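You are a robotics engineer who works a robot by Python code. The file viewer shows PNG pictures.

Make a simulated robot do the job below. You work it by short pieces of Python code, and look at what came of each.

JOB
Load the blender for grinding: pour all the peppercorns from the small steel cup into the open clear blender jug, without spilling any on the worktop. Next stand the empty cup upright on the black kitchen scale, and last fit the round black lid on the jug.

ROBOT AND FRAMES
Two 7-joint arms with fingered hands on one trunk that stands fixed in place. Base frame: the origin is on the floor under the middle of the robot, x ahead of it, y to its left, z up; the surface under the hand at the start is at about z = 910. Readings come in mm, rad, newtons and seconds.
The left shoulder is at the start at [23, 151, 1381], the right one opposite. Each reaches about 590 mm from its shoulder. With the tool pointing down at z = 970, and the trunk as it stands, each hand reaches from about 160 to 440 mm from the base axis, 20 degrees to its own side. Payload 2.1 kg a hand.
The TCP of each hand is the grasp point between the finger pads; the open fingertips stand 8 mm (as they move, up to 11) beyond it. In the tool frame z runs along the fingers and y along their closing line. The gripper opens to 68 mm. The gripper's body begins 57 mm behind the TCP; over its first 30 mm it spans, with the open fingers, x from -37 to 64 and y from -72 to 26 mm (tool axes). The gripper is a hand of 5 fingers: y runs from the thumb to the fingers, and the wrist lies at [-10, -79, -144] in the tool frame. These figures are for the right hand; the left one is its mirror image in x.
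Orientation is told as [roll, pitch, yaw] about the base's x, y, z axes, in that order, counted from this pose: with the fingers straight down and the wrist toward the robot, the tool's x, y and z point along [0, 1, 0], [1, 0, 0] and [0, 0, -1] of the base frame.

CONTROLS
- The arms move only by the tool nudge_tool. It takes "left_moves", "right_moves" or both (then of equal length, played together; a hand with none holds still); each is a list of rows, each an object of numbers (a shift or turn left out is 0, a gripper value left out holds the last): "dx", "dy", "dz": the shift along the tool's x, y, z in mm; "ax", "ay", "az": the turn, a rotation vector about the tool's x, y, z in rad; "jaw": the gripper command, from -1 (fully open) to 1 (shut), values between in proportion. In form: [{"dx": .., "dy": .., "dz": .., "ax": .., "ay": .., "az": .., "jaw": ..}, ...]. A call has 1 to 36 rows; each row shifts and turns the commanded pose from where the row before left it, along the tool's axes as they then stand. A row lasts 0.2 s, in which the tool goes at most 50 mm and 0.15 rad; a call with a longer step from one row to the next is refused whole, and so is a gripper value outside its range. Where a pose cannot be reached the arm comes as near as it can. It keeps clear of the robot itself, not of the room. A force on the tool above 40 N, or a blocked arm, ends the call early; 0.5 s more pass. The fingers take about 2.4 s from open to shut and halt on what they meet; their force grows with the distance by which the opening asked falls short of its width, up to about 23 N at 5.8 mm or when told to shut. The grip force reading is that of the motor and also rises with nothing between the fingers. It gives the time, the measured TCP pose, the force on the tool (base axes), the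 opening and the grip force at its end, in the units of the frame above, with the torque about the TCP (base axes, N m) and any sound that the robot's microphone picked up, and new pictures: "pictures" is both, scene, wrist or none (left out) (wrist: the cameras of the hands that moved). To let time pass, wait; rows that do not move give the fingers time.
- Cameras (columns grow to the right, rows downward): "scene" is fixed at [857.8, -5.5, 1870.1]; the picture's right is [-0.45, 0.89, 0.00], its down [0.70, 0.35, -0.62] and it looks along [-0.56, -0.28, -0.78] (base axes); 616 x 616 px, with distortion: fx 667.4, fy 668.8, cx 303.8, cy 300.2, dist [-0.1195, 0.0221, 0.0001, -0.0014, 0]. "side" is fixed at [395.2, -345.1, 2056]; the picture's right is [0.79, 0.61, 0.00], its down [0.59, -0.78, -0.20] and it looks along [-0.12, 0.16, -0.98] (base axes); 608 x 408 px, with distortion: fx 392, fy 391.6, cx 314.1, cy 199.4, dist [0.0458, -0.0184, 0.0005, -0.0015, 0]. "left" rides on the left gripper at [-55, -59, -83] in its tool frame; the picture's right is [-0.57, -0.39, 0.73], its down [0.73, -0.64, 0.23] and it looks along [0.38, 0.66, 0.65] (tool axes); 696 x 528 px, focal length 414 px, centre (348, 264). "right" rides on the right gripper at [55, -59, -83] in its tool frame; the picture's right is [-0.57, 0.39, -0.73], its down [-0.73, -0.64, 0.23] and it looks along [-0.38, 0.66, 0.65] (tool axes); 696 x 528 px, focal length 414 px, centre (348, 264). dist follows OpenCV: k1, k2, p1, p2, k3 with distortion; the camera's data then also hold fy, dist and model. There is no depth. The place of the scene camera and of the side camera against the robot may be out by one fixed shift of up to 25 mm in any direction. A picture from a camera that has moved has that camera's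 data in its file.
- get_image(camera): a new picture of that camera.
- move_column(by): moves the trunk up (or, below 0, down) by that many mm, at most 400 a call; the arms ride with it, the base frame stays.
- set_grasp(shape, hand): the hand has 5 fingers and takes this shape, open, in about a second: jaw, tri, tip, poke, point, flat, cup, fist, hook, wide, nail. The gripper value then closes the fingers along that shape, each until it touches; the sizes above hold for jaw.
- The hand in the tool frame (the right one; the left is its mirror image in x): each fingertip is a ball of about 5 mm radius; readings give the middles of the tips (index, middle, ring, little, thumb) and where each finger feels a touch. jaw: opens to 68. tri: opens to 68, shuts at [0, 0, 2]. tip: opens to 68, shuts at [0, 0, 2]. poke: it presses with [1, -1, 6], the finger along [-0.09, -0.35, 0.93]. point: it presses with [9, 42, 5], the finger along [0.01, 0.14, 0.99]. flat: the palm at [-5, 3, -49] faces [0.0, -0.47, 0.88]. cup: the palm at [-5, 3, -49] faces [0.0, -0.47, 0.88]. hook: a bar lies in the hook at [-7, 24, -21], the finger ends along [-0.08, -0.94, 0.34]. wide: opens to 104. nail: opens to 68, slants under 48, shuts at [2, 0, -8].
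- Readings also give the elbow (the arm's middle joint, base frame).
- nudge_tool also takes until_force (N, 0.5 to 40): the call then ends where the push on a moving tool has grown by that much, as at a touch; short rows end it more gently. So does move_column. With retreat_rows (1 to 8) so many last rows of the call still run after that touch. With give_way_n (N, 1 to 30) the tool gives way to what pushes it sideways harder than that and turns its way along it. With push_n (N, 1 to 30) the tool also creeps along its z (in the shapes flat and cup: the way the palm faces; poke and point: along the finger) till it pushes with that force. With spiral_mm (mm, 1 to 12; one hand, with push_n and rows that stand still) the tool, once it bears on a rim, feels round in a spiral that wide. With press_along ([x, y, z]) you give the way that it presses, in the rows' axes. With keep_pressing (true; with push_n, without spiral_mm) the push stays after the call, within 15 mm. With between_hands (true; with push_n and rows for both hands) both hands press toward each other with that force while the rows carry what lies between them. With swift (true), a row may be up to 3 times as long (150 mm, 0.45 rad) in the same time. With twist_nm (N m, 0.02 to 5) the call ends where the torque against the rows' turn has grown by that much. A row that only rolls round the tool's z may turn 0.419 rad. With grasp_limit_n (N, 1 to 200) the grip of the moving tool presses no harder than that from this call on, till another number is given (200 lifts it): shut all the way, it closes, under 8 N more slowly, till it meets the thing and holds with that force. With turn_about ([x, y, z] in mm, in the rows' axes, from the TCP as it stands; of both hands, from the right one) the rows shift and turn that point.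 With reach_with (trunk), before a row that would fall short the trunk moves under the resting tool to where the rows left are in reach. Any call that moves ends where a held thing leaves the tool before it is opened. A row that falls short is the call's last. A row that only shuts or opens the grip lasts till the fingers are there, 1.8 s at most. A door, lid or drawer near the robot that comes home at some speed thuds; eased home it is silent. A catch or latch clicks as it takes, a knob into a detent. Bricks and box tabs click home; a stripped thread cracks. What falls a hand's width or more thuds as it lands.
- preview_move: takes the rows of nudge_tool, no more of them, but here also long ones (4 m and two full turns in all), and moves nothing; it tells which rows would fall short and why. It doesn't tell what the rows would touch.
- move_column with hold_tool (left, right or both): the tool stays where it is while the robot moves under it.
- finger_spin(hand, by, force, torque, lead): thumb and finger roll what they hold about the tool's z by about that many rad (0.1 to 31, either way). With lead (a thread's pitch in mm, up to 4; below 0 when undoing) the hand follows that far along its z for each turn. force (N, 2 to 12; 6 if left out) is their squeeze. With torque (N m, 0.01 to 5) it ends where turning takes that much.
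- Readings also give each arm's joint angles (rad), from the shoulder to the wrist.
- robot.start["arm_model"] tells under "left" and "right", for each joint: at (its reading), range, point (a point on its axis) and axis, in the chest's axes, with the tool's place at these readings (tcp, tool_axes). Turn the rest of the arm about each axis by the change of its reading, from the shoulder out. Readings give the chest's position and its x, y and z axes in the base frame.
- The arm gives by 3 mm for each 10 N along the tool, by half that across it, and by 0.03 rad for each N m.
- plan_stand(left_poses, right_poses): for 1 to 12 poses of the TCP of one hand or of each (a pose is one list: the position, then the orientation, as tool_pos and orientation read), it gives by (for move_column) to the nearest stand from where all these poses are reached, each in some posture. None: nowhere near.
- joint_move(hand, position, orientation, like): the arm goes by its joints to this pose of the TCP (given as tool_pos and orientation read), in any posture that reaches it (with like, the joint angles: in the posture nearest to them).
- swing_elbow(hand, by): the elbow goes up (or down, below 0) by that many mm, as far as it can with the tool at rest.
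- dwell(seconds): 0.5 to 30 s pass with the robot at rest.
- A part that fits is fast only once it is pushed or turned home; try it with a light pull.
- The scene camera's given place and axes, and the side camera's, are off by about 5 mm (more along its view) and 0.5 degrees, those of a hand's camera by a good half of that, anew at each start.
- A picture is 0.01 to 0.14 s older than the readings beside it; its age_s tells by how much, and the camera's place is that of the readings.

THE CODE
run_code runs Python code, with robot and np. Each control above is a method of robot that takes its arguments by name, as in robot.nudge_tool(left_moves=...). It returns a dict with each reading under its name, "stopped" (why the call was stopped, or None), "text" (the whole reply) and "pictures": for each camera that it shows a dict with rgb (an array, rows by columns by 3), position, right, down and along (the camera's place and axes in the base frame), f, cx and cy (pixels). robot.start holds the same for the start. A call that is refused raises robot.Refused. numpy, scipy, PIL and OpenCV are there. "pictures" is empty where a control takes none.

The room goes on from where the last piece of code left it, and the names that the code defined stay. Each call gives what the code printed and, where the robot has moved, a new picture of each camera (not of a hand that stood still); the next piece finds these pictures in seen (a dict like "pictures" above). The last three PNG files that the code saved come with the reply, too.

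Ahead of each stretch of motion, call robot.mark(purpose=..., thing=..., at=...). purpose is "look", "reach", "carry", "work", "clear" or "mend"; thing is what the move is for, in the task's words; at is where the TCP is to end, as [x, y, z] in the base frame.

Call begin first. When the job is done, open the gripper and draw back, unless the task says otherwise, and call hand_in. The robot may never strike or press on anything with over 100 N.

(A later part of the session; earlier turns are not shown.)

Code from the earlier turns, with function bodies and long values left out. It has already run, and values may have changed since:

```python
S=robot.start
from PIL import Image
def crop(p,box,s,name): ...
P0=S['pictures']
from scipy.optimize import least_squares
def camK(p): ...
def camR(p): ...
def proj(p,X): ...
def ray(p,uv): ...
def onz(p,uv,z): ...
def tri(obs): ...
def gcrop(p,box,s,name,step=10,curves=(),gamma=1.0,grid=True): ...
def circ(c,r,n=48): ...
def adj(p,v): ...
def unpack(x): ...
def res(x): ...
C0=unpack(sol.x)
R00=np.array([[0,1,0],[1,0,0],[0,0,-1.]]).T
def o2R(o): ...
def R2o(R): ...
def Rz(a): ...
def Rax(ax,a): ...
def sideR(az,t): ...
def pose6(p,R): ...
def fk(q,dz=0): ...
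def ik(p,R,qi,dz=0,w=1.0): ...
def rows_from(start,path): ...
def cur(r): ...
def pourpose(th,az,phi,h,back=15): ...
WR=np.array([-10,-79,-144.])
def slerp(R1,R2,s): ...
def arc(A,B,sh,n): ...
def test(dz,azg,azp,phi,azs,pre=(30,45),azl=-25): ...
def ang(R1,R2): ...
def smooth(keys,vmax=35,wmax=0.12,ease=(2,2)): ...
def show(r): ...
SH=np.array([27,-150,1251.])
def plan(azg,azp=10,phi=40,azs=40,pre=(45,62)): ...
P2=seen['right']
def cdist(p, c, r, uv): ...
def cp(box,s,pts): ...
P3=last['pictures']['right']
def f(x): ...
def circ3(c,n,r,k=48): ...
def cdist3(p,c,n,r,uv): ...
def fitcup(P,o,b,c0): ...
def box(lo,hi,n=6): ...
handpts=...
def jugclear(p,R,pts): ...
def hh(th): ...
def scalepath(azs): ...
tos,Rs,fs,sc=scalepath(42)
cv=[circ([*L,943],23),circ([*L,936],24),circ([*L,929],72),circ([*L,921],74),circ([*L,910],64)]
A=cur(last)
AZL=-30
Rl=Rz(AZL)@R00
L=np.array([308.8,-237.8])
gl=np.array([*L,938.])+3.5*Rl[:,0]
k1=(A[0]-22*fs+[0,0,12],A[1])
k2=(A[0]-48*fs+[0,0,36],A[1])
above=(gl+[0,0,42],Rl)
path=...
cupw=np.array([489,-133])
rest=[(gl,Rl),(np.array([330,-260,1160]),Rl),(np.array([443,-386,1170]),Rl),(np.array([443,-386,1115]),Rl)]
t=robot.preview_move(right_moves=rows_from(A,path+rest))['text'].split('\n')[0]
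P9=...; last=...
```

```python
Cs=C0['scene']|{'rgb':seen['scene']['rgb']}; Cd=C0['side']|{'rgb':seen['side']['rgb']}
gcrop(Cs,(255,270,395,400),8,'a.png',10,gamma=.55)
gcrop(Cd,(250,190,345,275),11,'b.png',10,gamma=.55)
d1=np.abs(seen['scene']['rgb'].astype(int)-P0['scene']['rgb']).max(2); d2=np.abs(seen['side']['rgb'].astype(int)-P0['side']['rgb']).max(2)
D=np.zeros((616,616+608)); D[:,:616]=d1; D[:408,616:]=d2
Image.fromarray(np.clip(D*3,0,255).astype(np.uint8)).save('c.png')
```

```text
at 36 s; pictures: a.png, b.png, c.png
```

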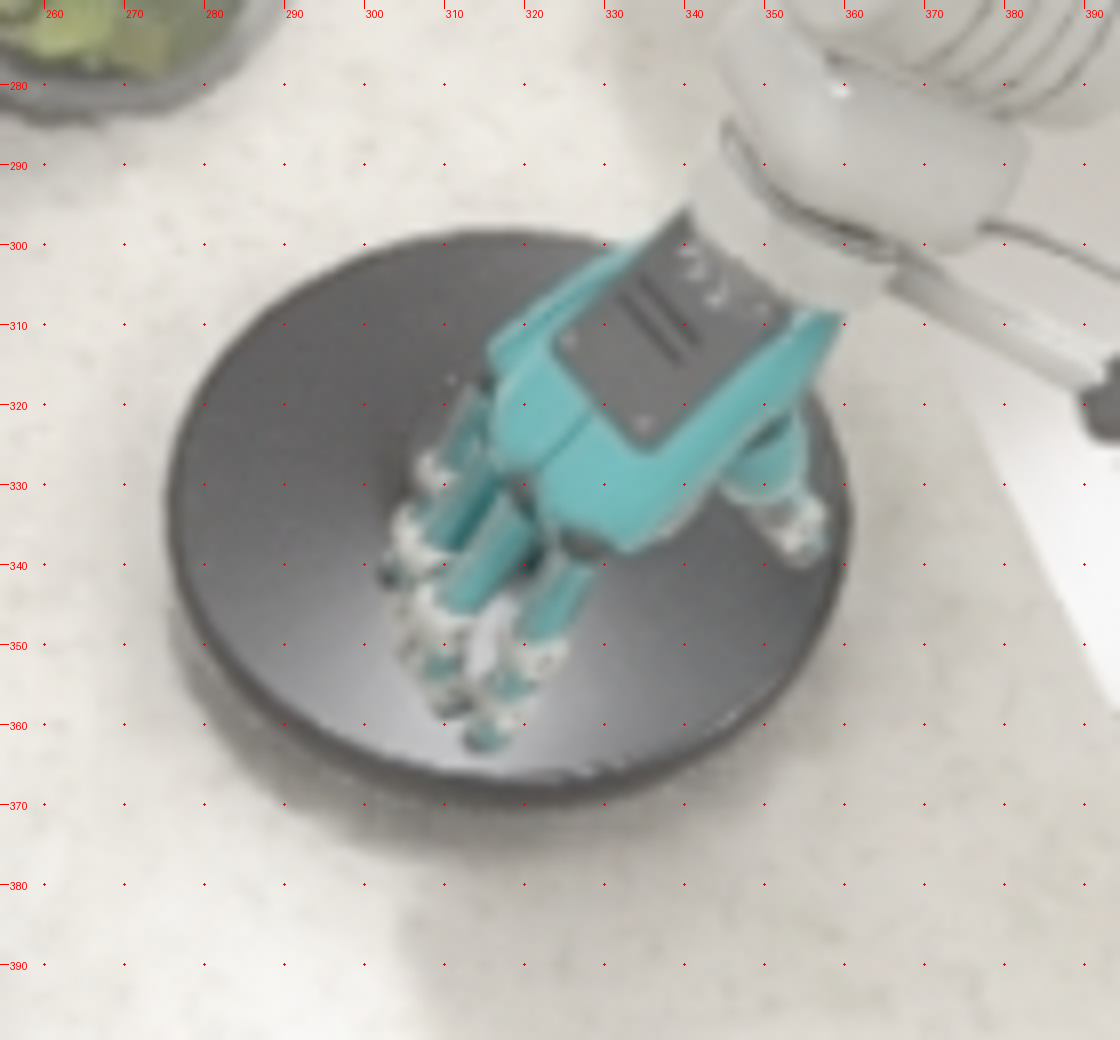

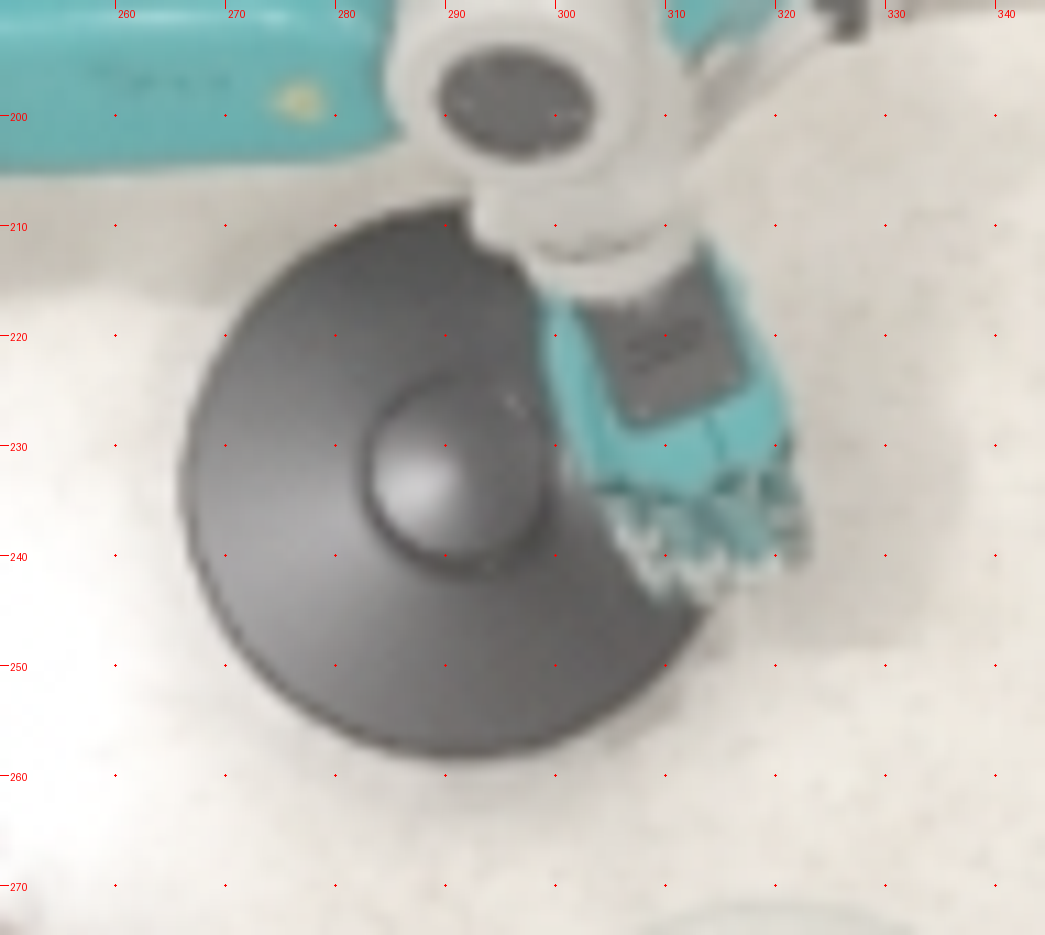

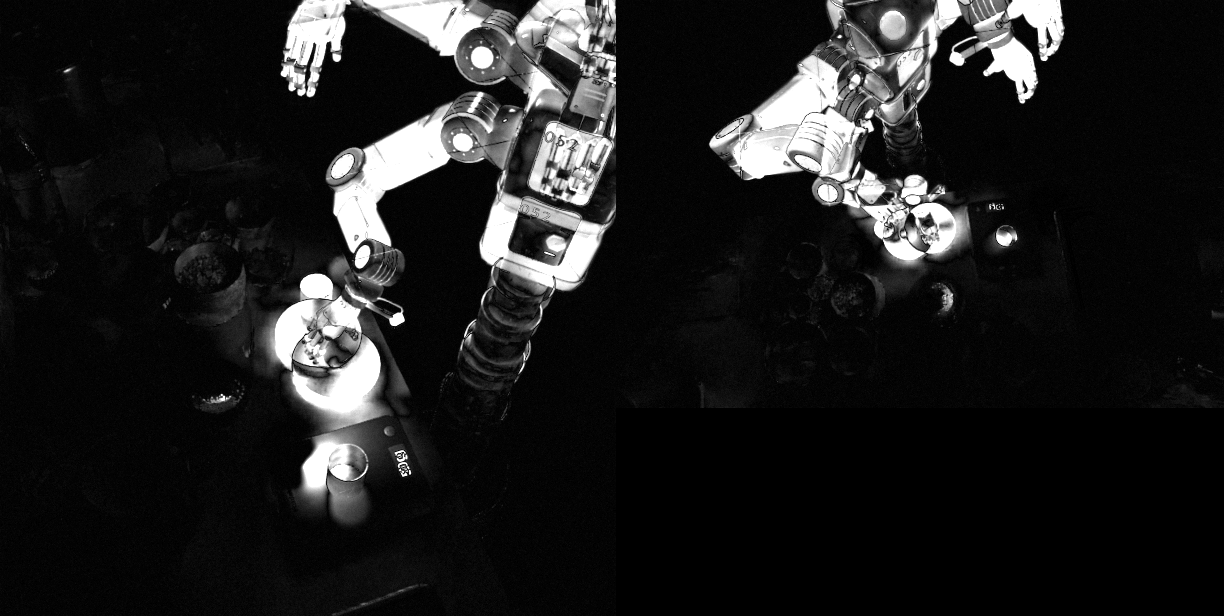

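```python
print(tri([(Cs,np.array((318,334.5))),(Cd,np.array((291.3,233.2)))]))
L=onz(Cd,[(291.3,233.2)],924)[0][:2]; print(L)
p,R=cur(last); tips=np.array(last['right_fingertips'])@R.T+p
cv=[circ([*L,943],23),circ([*L,936],24),circ([*L,928],72),circ([*L,920],74),tips]
gcrop(P9,(100,220,500,528),3,'a.png',20,cv,gamma=.55,grid=False)
gcrop(Cs,(255,270,395,400),8,'b.png',10,[tips]+cv[:4],gamma=.55,grid=False)
gcrop(Cd,(250,190,345,275),11,'c.png',10,[tips]+cv[:4],gamma=.55,grid=False)
```

```text
(array([ 267.916, -290.027,  916.112]), [[0.0, -0.0], [-0.0, 0.0]])
[ 268.879 -290.506]
at 36 s; pictures: a.png, b.png, c.png
```

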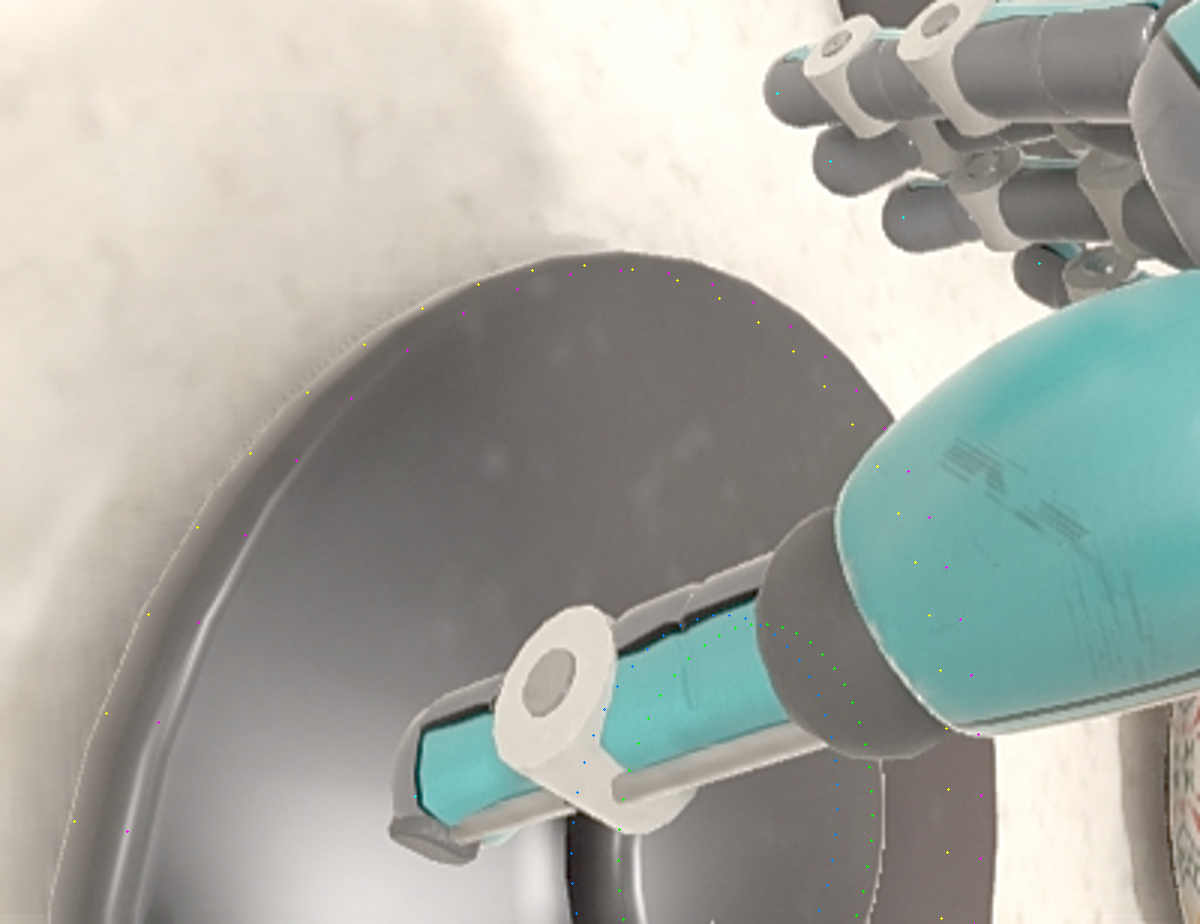

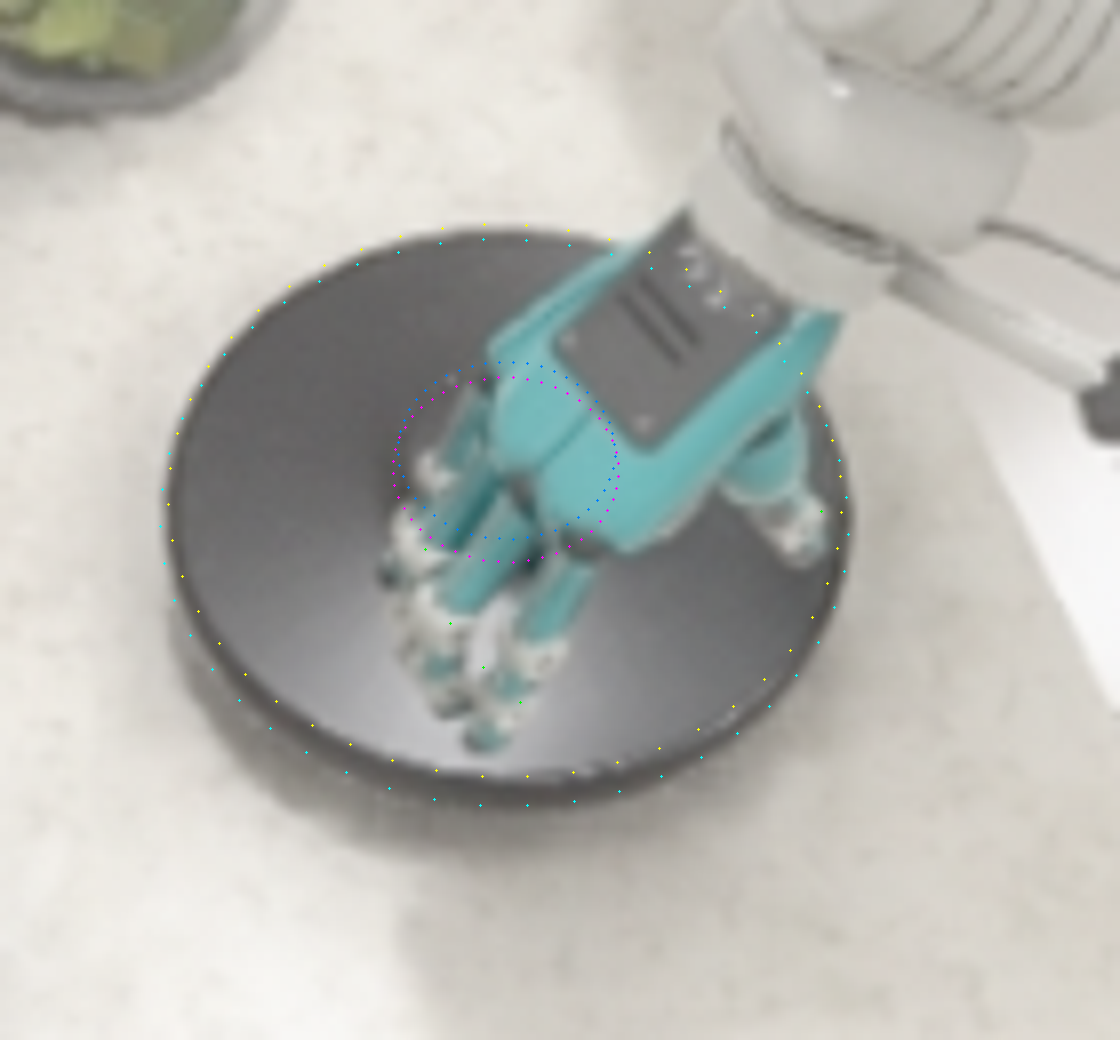

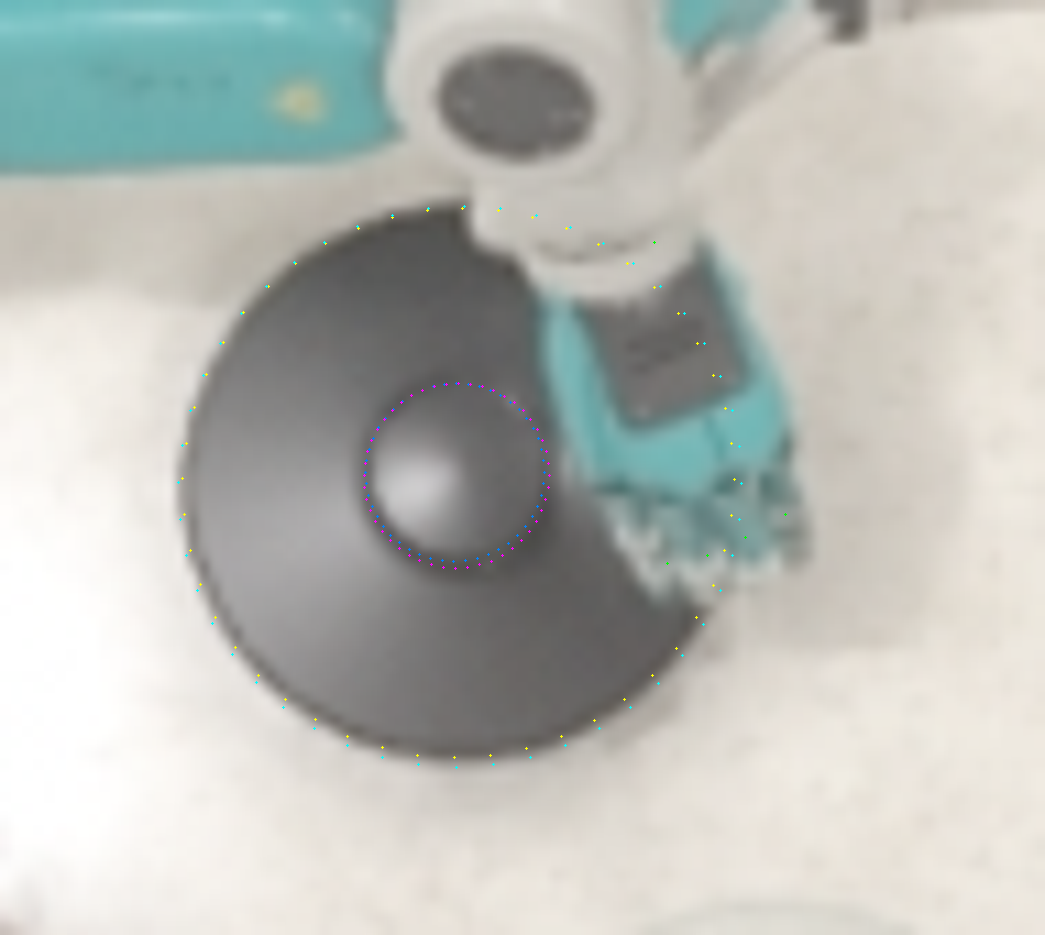

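```python
A=cur(last); L=np.array([269.,-290.2]); gl=np.array([*L,938.])+3.5*Rl[:,0]
path=smooth([A,(gl+[10,13,33],Rl),(gl+[0,0,14],Rl)],25,0.1,(1,2))
rest=[(gl,Rl),(np.array([280,-290,1050]),Rl),(np.array([310,-305,1160]),Rl),(np.array([443,-386,1170]),Rl),(np.array([443,-386,1115]),Rl)]
t=robot.preview_move(right_moves=rows_from(A,path+rest))['text'].split('\n')[0]; print(t,[p.round() for p,R in path])
if t.startswith('every'):
    robot.mark(purpose="mend",thing="round black lid",at=gl.round().tolist())
    last=robot.nudge_tool(right_moves=rows_from(A,path),pictures='both'); show(last); P10=last['pictures']['right']
    p,R=cur(last); tips=np.array(last['right_fingertips'])@R.T+p
    cv=[circ([*L,943],23),circ([*L,936],24),circ([*L,928],72),circ([*L,920],74),tips]
    gcrop(P10,(60,160,500,528),3,'a.png',20,cv,gamma=.55,grid=False)
    Cs=C0['scene']|{'rgb':last['pictures']['scene']['rgb']}; Cd=C0['side']|{'rgb':robot.get_image(camera='side')['pictures']['side']['rgb']}
    gcrop(Cs,(255,270,395,400),8,'b.png',10,[tips]+cv[:4],gamma=.55,grid=False)
    gcrop(Cd,(250,190,345,275),11,'c.png',10,[tips]+cv[:4],gamma=.55,grid=False)
```

```text
every row is in reach [array([ 304., -244.,  980.]), array([ 291., -261.,  978.]), array([ 279., -276.,  969.]), array([ 273., -284.,  958.]), array([ 271., -287.,  952.])]
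{'stopped': None, 'time_s': 37.6, 'right_tool_pos': [269.9, -287.0, 952.7], 'right_orientation': [-0.003, 0.001, -0.524], 'right_ft_force': [0.1, -0.2, 0.4], 'right_wrist_torque': [0.03, 0.02, 0.0], 'right_opening': 66.5, 'right_grip_force': 0.1, 'right_shape': 'jaw', 'right_fingertips': [[3.8, 37.5, 2.2], [-7.4, 38.7, 2.9], [-18.0, 39.4, -0.3], [-28.1, 38.7, -13.1], [0.4, -38.6, 0.9]], 'right_joint angles': [-0.29, 1.089, -0.162, 2.131, 0.279, -1.169, 1.271], 'right_elbow': [16.3, -342.1, 1143.2]}
["right joints allow a turn about the tool's z of: [1.047, -0.698]", 'chest position: [12.5, -2.9, 1251.4]']
at 38 s; pictures: scene, right, side, a.png, b.png, c.png
```

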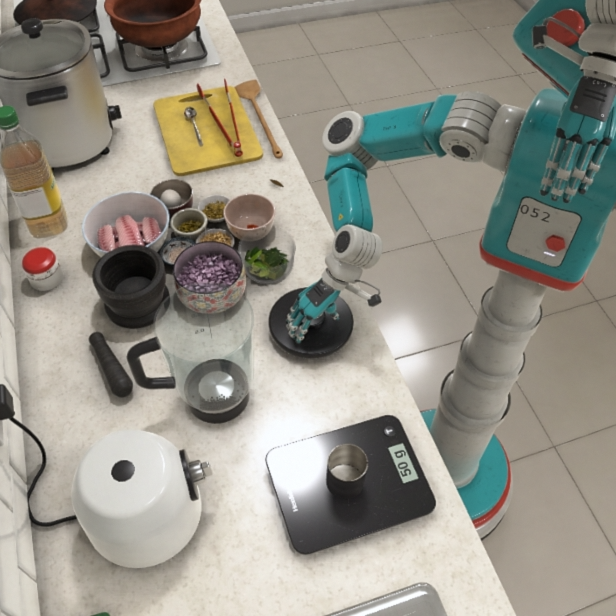

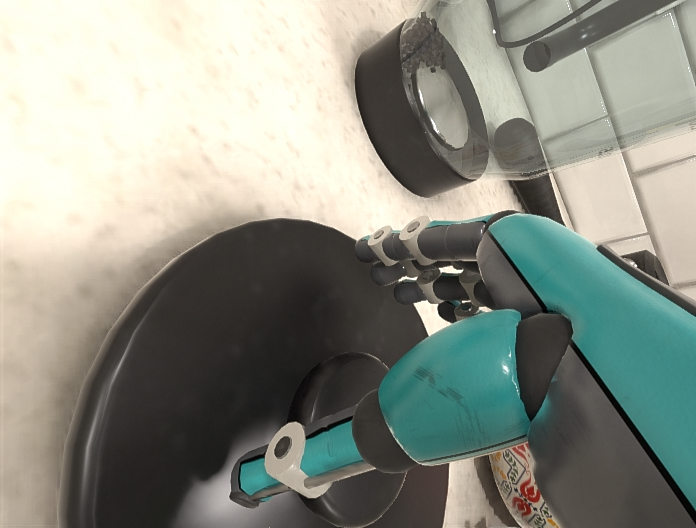

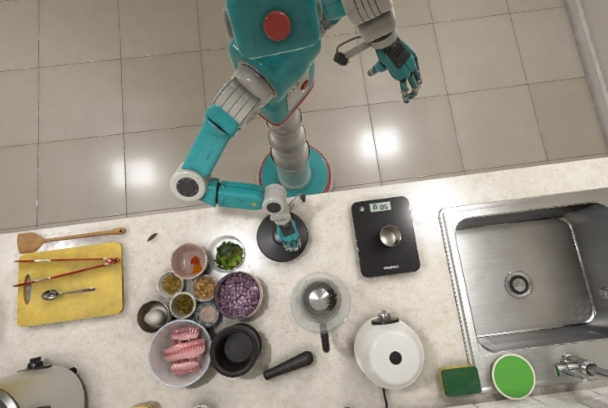

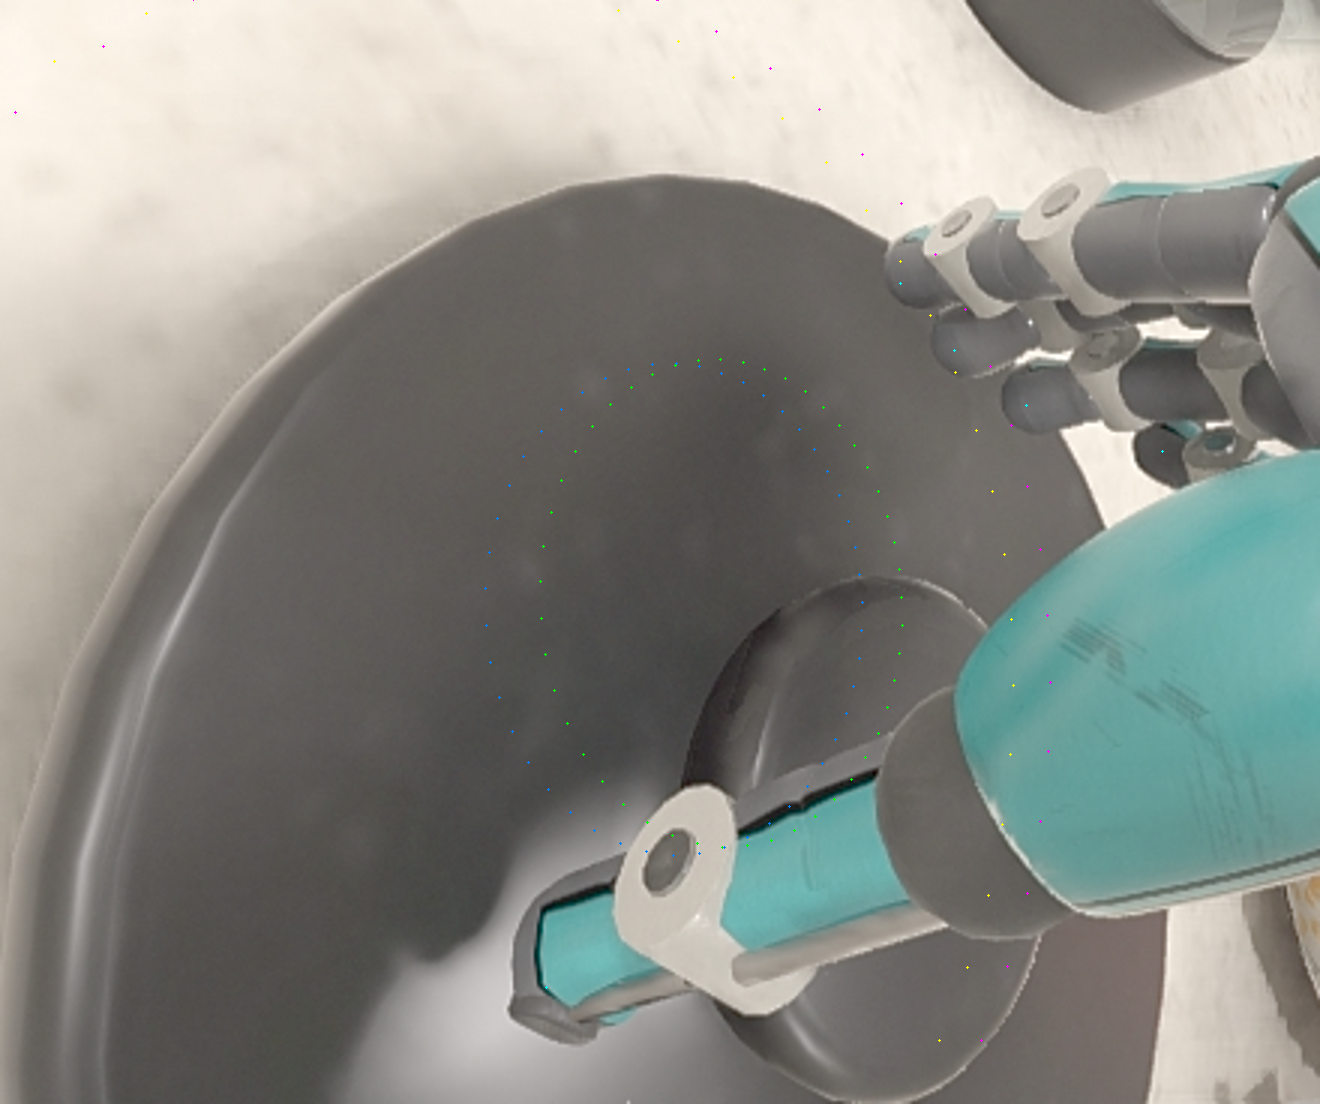

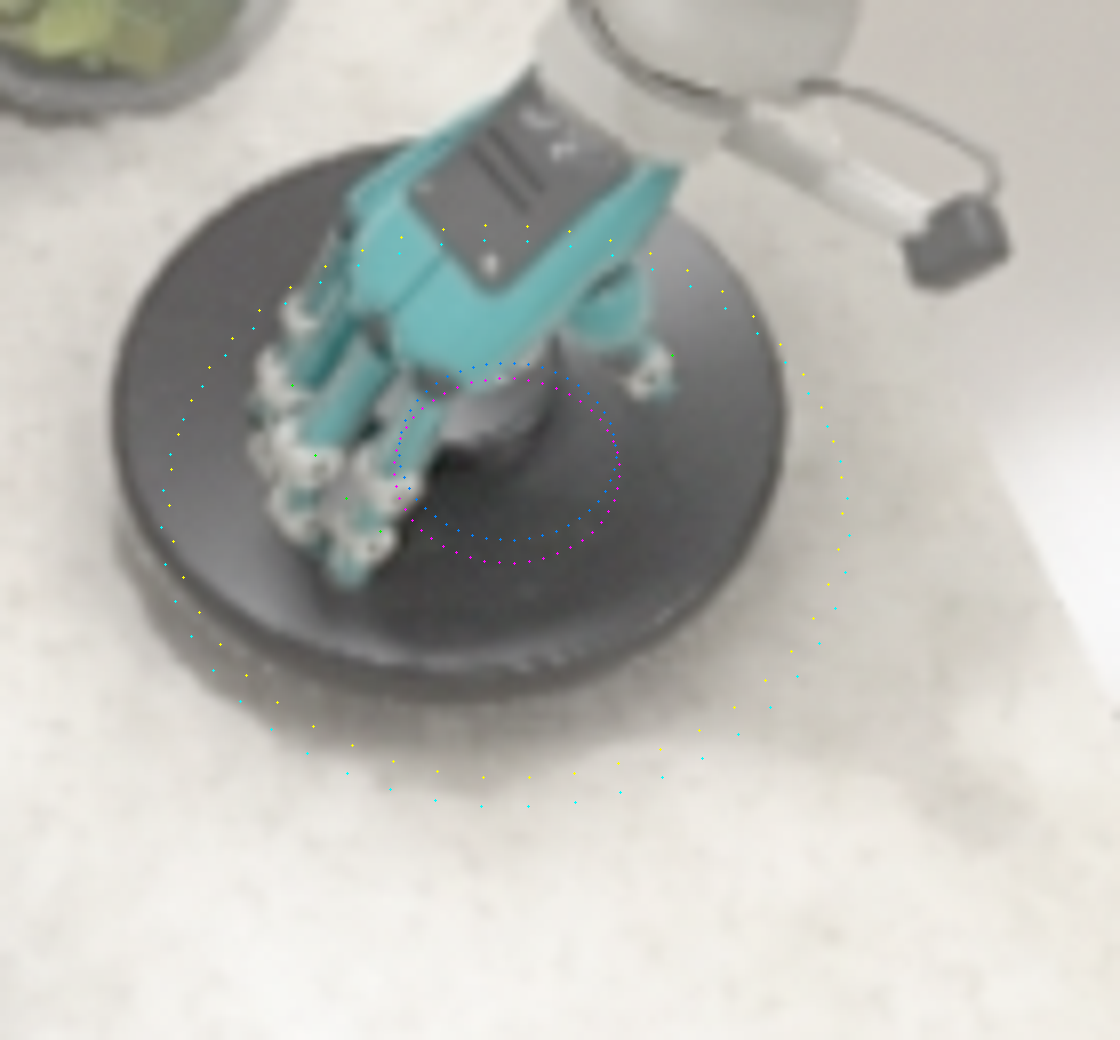

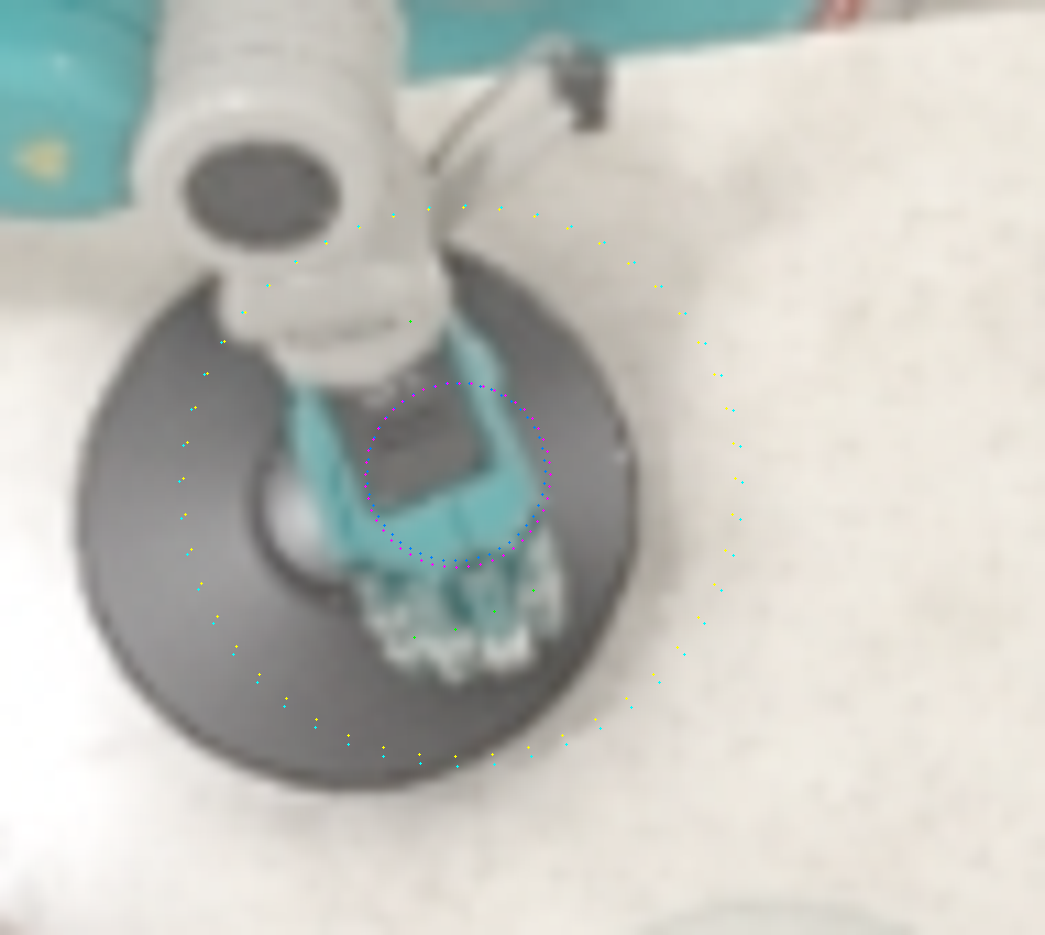

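```python
def grab(): return {c:robot.get_image(camera=c)['pictures'][c] for c in('right','scene','side')}
Q0=grab()
r=robot.dwell(seconds=0.6); show(r); last=r
Q1=grab()
def dimg(a,b): return np.clip(3*np.abs(a['rgb'].astype(int)-b['rgb']).max(2),0,255).astype(np.uint8)
Image.fromarray(np.hstack([dimg(P10,Q0['right']),dimg(Q0['right'],Q1['right'])])).save('a.png')
```

```text
{'stopped': None, 'time_s': 38.2, 'right_tool_pos': [269.9, -286.8, 952.9], 'right_orientation': [-0.003, 0.001, -0.524], 'right_ft_force': [0.9, 0.4, 0.2], 'right_mean force': [-0.19, 0.14, 0.11], 'right_wrist_torque': [0.02, 0.01, -0.02], 'right_opening': 66.5, 'right_grip_force': 0.1, 'right_shape': 'jaw', 'right_fingertips': [[3.8, 37.5, 2.2], [-7.4, 38.7, 2.9], [-18.0, 39.4, -0.3], [-28.1, 38.7, -13.1], [0.4, -38.6, 0.9]], 'right_joint angles': [-0.288, 1.089, -0.164, 2.131, 0.281, -1.171, 1.271], 'right_elbow': [16.3, -342.1, 1143.2]}
['chest position: [12.4, -2.9, 1251.5]']
at 38 s; pictures: scene, side, a.png
```

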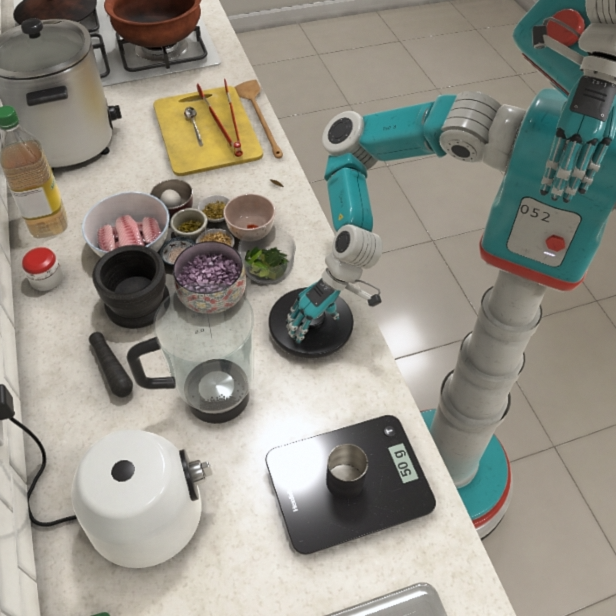

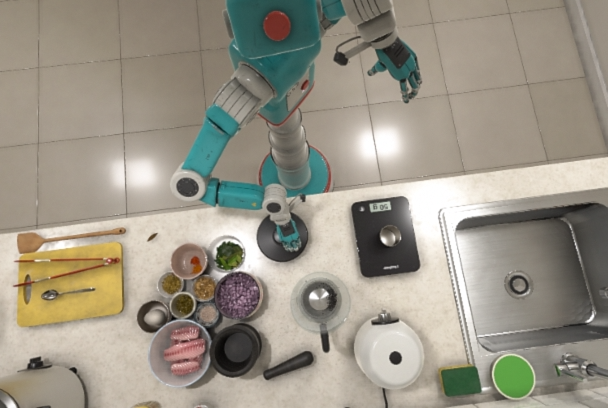

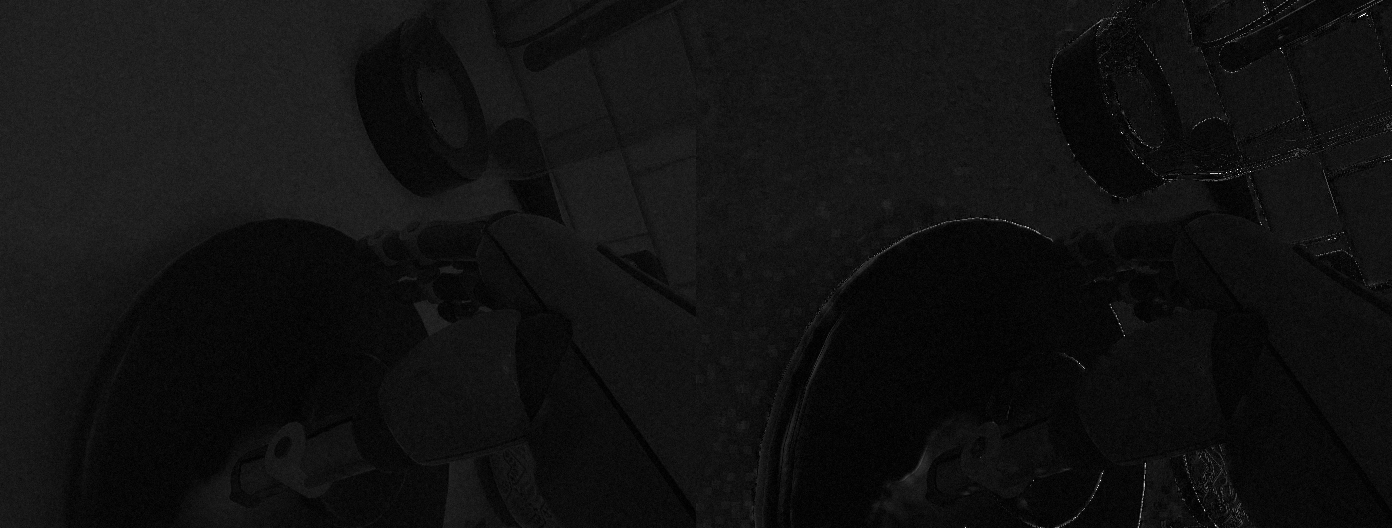

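```python
Cd=C0['side']|{'rgb':Q1['side']['rgb']}; Cs=C0['scene']|{'rgb':Q1['scene']['rgb']}
e=cp((250,190),11,[(76,520),(110,380),(190,287),(490,262),(590,345),(638,500),(600,650),(500,750),(355,792),(200,745),(105,640)])
s=least_squares(lambda x:cdist(Cd,[x[0],x[1],924],x[2],e),[250,-310,74],diff_step=1e-4); print('side',s.x)
top=cp((60,160),3,[(570,186),(660,174),(750,183),(830,208),(885,240),(1068,440),(1102,520),(1165,930),(1162,1020),(1150,1095)])
bot=cp((60,160),3,[(400,255),(320,312),(235,398),(148,512),(68,675),(15,850)])
kt=cp((60,160),3,[(920,580),(975,612),(1036,950),(1010,1015),(960,1072)])
kb=cp((60,160),3,[(780,610),(725,668),(690,745),(740,1040)])
def f(x): return np.r_[cdist(P10,[x[0],x[1],x[2]],72.5,top),cdist(P10,[x[0],x[1],x[2]-8],74,bot),cdist(P10,[x[0],x[1],x[3]],x[4],kt),cdist(P10,[x[0],x[1],x[3]-7],x[4]+.5,kb)]
s=least_squares(f,[252,-312,928,943,23],diff_step=1e-4); print('hand',s.x,s.fun.round(1))
L=s.x[:2]; zl=s.x[2]
cv=[circ([*L,s.x[3]],s.x[4]),circ([*L,s.x[3]-7],s.x[4]+.5),circ([*L,zl],72.5),circ([*L,zl-8],74)]
gcrop(P10,(60,160,500,528),3,'a.png',20,cv,gamma=.55,grid=False)
```

```text
side [ 251.947 -312.017   73.64 ]
hand [ 249.256 -313.031  932.419  945.971   24.212] [-2.  -1.2 -0.2 -0.1  0.7 -0.3  0.7  1.1 -0.3 -0.1  0.5  0.6  1.2  0.1  0.1 -0.3 -0.3  0.2  0.1 -0.5  0.1  1.5  0.  -1.1 -0.1]
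at 38 s; pictures: a.png
```

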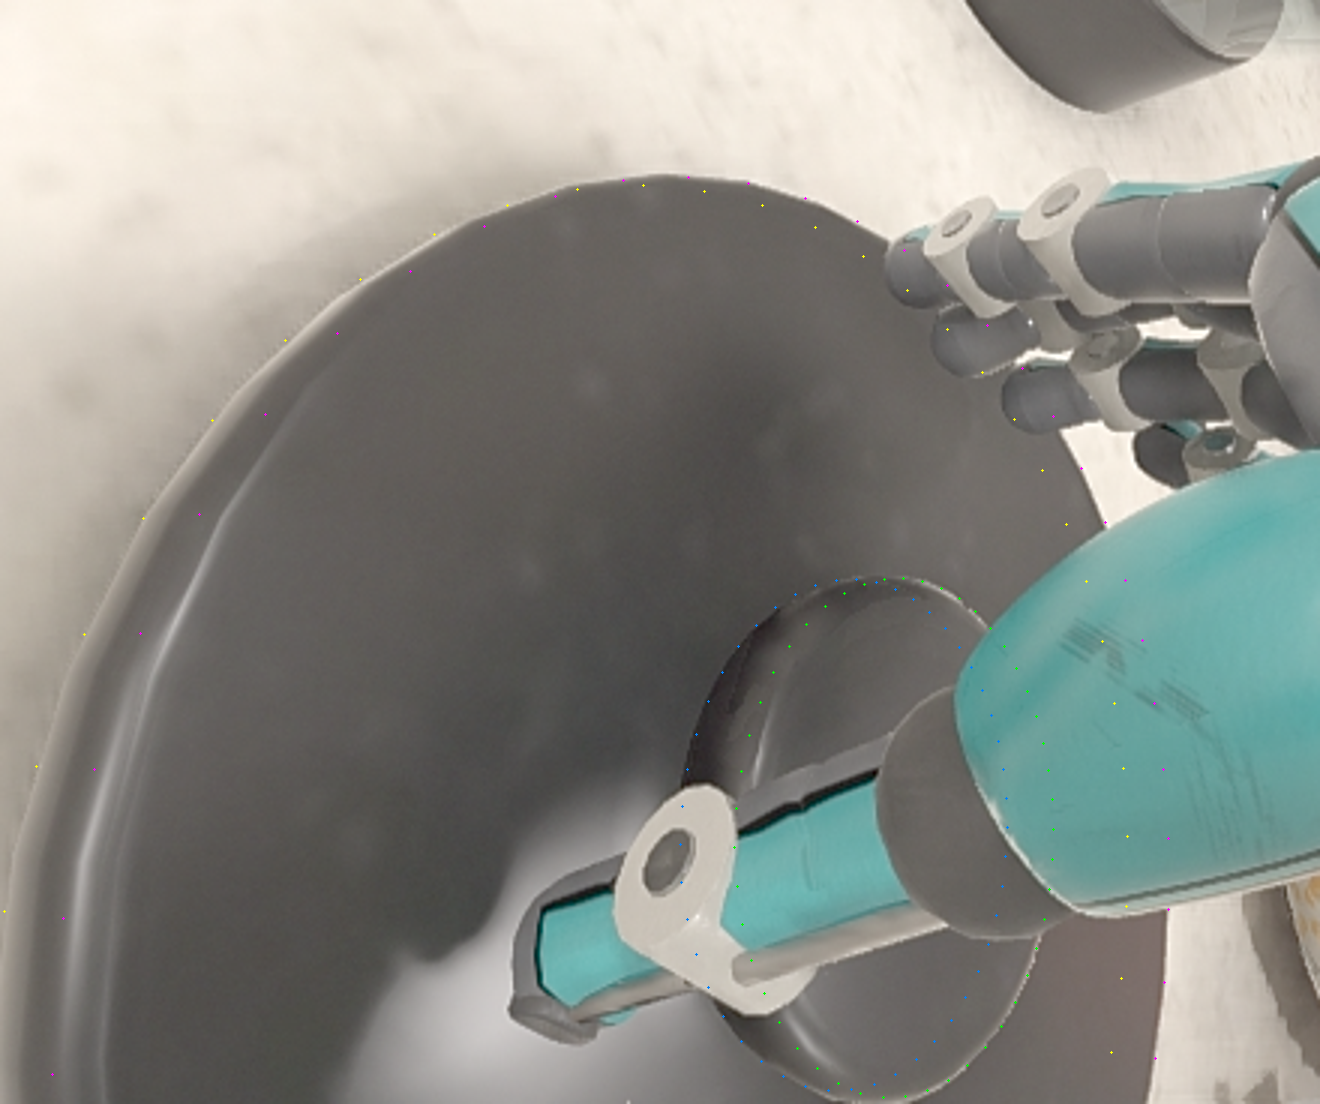

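```python
A=cur(last); L=np.array([249.4,-312.6]); gl=np.array([*L,941.])+3.5*Rl[:,0]
path=smooth([A,(gl+[5,6,10],Rl),(gl+[0,0,5],Rl)],18,0.1,(1,1))
robot.mark(purpose="mend",thing="round black lid",at=gl.round().tolist())
last=robot.nudge_tool(right_moves=rows_from(A,path)); show(last)
robot.mark(purpose="reach",thing="round black lid",at=gl.round().tolist())
last=robot.nudge_tool(right_moves=[{'dz':2}]*6,until_force=3,pictures='wrist'); show(last); P11=last['pictures']['right']
gcrop(P11,(0,60,500,528),2,'a.png',20,cv,gamma=.55,grid=False)
```

```text
{'stopped': None, 'time_s': 39.3, 'right_tool_pos': [253.2, -308.5, 945.0], 'right_orientation': [-0.001, 0.001, -0.524], 'right_ft_force': [-0.8, -0.1, 0.3], 'right_wrist_torque': [-0.02, 0.03, 0.0], 'right_opening': 66.5, 'right_grip_force': 0.1, 'right_shape': 'jaw', 'right_fingertips': [[3.8, 37.5, 2.2], [-7.4, 38.7, 2.9], [-18.0, 39.4, -0.3], [-28.1, 38.7, -13.1], [0.4, -38.6, 0.9]], 'right_joint angles': [-0.529, 1.161, -0.003, 2.112, 0.279, -1.025, 1.319], 'right_elbow': [2.7, -350.9, 1162.2]}
["right joints allow a turn about the tool's z of: [1.222, -0.698]", 'chest position: [12.3, -3.0, 1251.5]']
{'stopped': "stopped in row 3 (right hand): the force on the tool changed by as much as was asked; the commanded pose now lies on the row's line, as far along as the tool got", 'time_s': 40.4, 'right_tool_pos': [252.5, -309.6, 941.5], 'right_orientation': [-0.003, 0.001, -0.524], 'right_ft_force': [0.3, -0.6, 0.9], 'right_wrist_torque': [-0.02, 0.01, 0.0], 'right_opening': 66.0, 'right_grip_force': 0.1, 'right_shape': 'jaw', 'right_fingertips': [[3.8, 37.5, 2.2], [-7.0, 39.6, 2.3], [-18.0, 39.4, -0.3], [-28.1, 38.7, -13.1], [0.4, -38.6, 0.9]], 'right_touch': [None, [-6.4, 40.7, 7.3], None, None, None], 'right_joint angles':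 [-0.522, 1.15, -0.017, 2.101, 0.269, -1.018, 1.316], 'right_elbow': [2.0, -347.9, 1161.8]}
["right joints allow a turn about the tool's z of: [1.222, -0.698]", 'chest position: [12.3, -3.0, 1251.5]', "stopped in row 3 (right hand): the force on the tool changed by as much as was asked; the commanded pose now lies on the row's line, as far along as the tool got"]
at 40 s; pictures: scene, right, side, a.png
```

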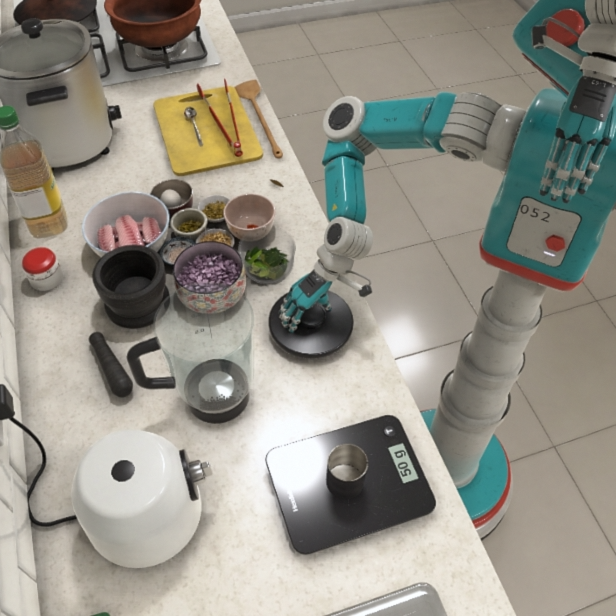

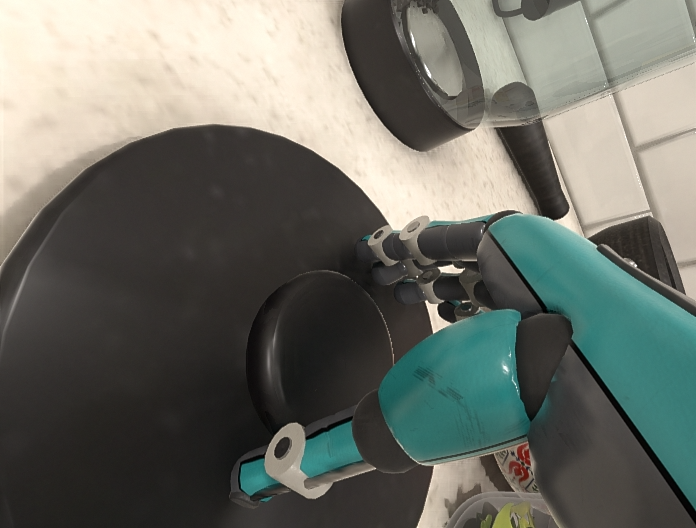

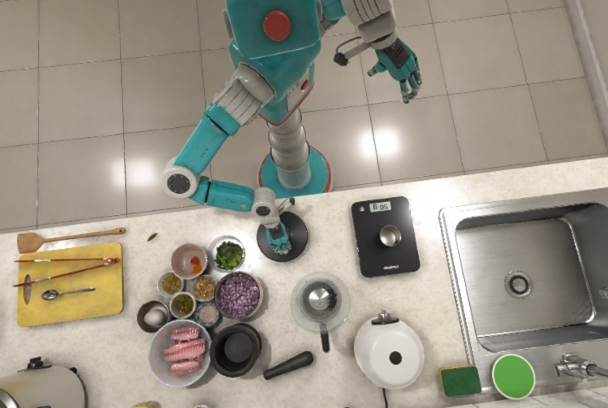

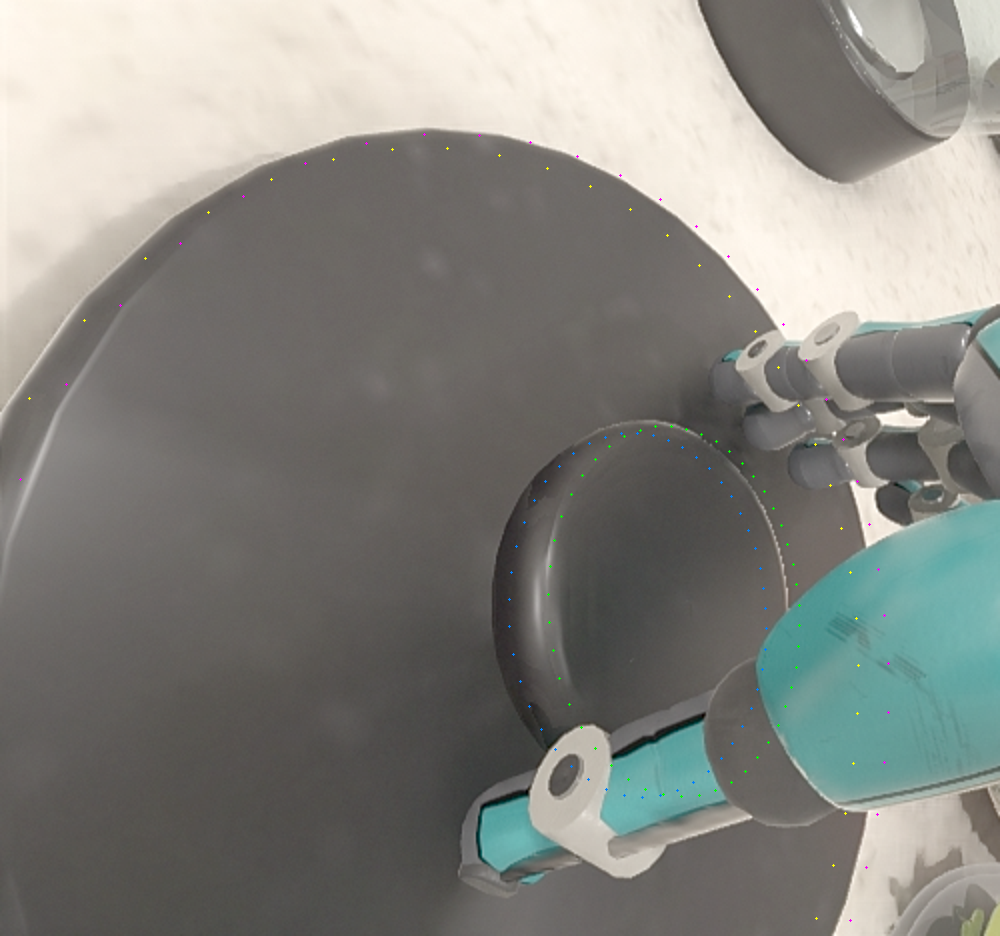

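```python
robot.mark(purpose="reach",thing="round black lid",at=[252,-310,942])
last=robot.nudge_tool(right_moves=[{'dz':-0.4},{'jaw':1}],grasp_limit_n=20,pictures='wrist'); show(last); P12=last['pictures']['right']; lidgrasp=last
gcrop(P12,(0,60,500,528),2,'a.png',20,cv,gamma=.55,grid=False)
```

```text
{'stopped': None, 'time_s': 43.2, 'right_tool_pos': [252.3, -310.7, 943.6], 'right_orientation': [-0.003, -0.004, -0.523], 'right_ft_force': [0.3, -0.6, 2.7], 'right_wrist_torque': [-0.12, -0.13, -0.03], 'right_opening': 48.1, 'right_grip_force': 20.3, 'right_shape': 'jaw', 'right_fingertips': [[5.1, 23.0, 2.6], [-7.9, 22.8, 2.8], [-17.4, 18.2, 0.2], [-28.5, 19.1, -7.7], [0.5, -31.6, 3.0]], 'right_touch': [[5.0, 21.3, 3.2], [-6.5, 20.6, 3.6], [-16.7, 15.0, -0.1], None, [0.1, -29.9, -3.9]], 'right_joint angles': [-0.529, 1.15, -0.01, 2.103, 0.265, -1.016, 1.319], 'right_elbow': [2.1, -351.0, 1162.0]}
["right joints allow a turn about the tool's z of: [1.222, -0.698]", 'chest position: [12.1, -3.0, 1251.5]']
at 43 s; pictures: scene, right, side, a.png
```

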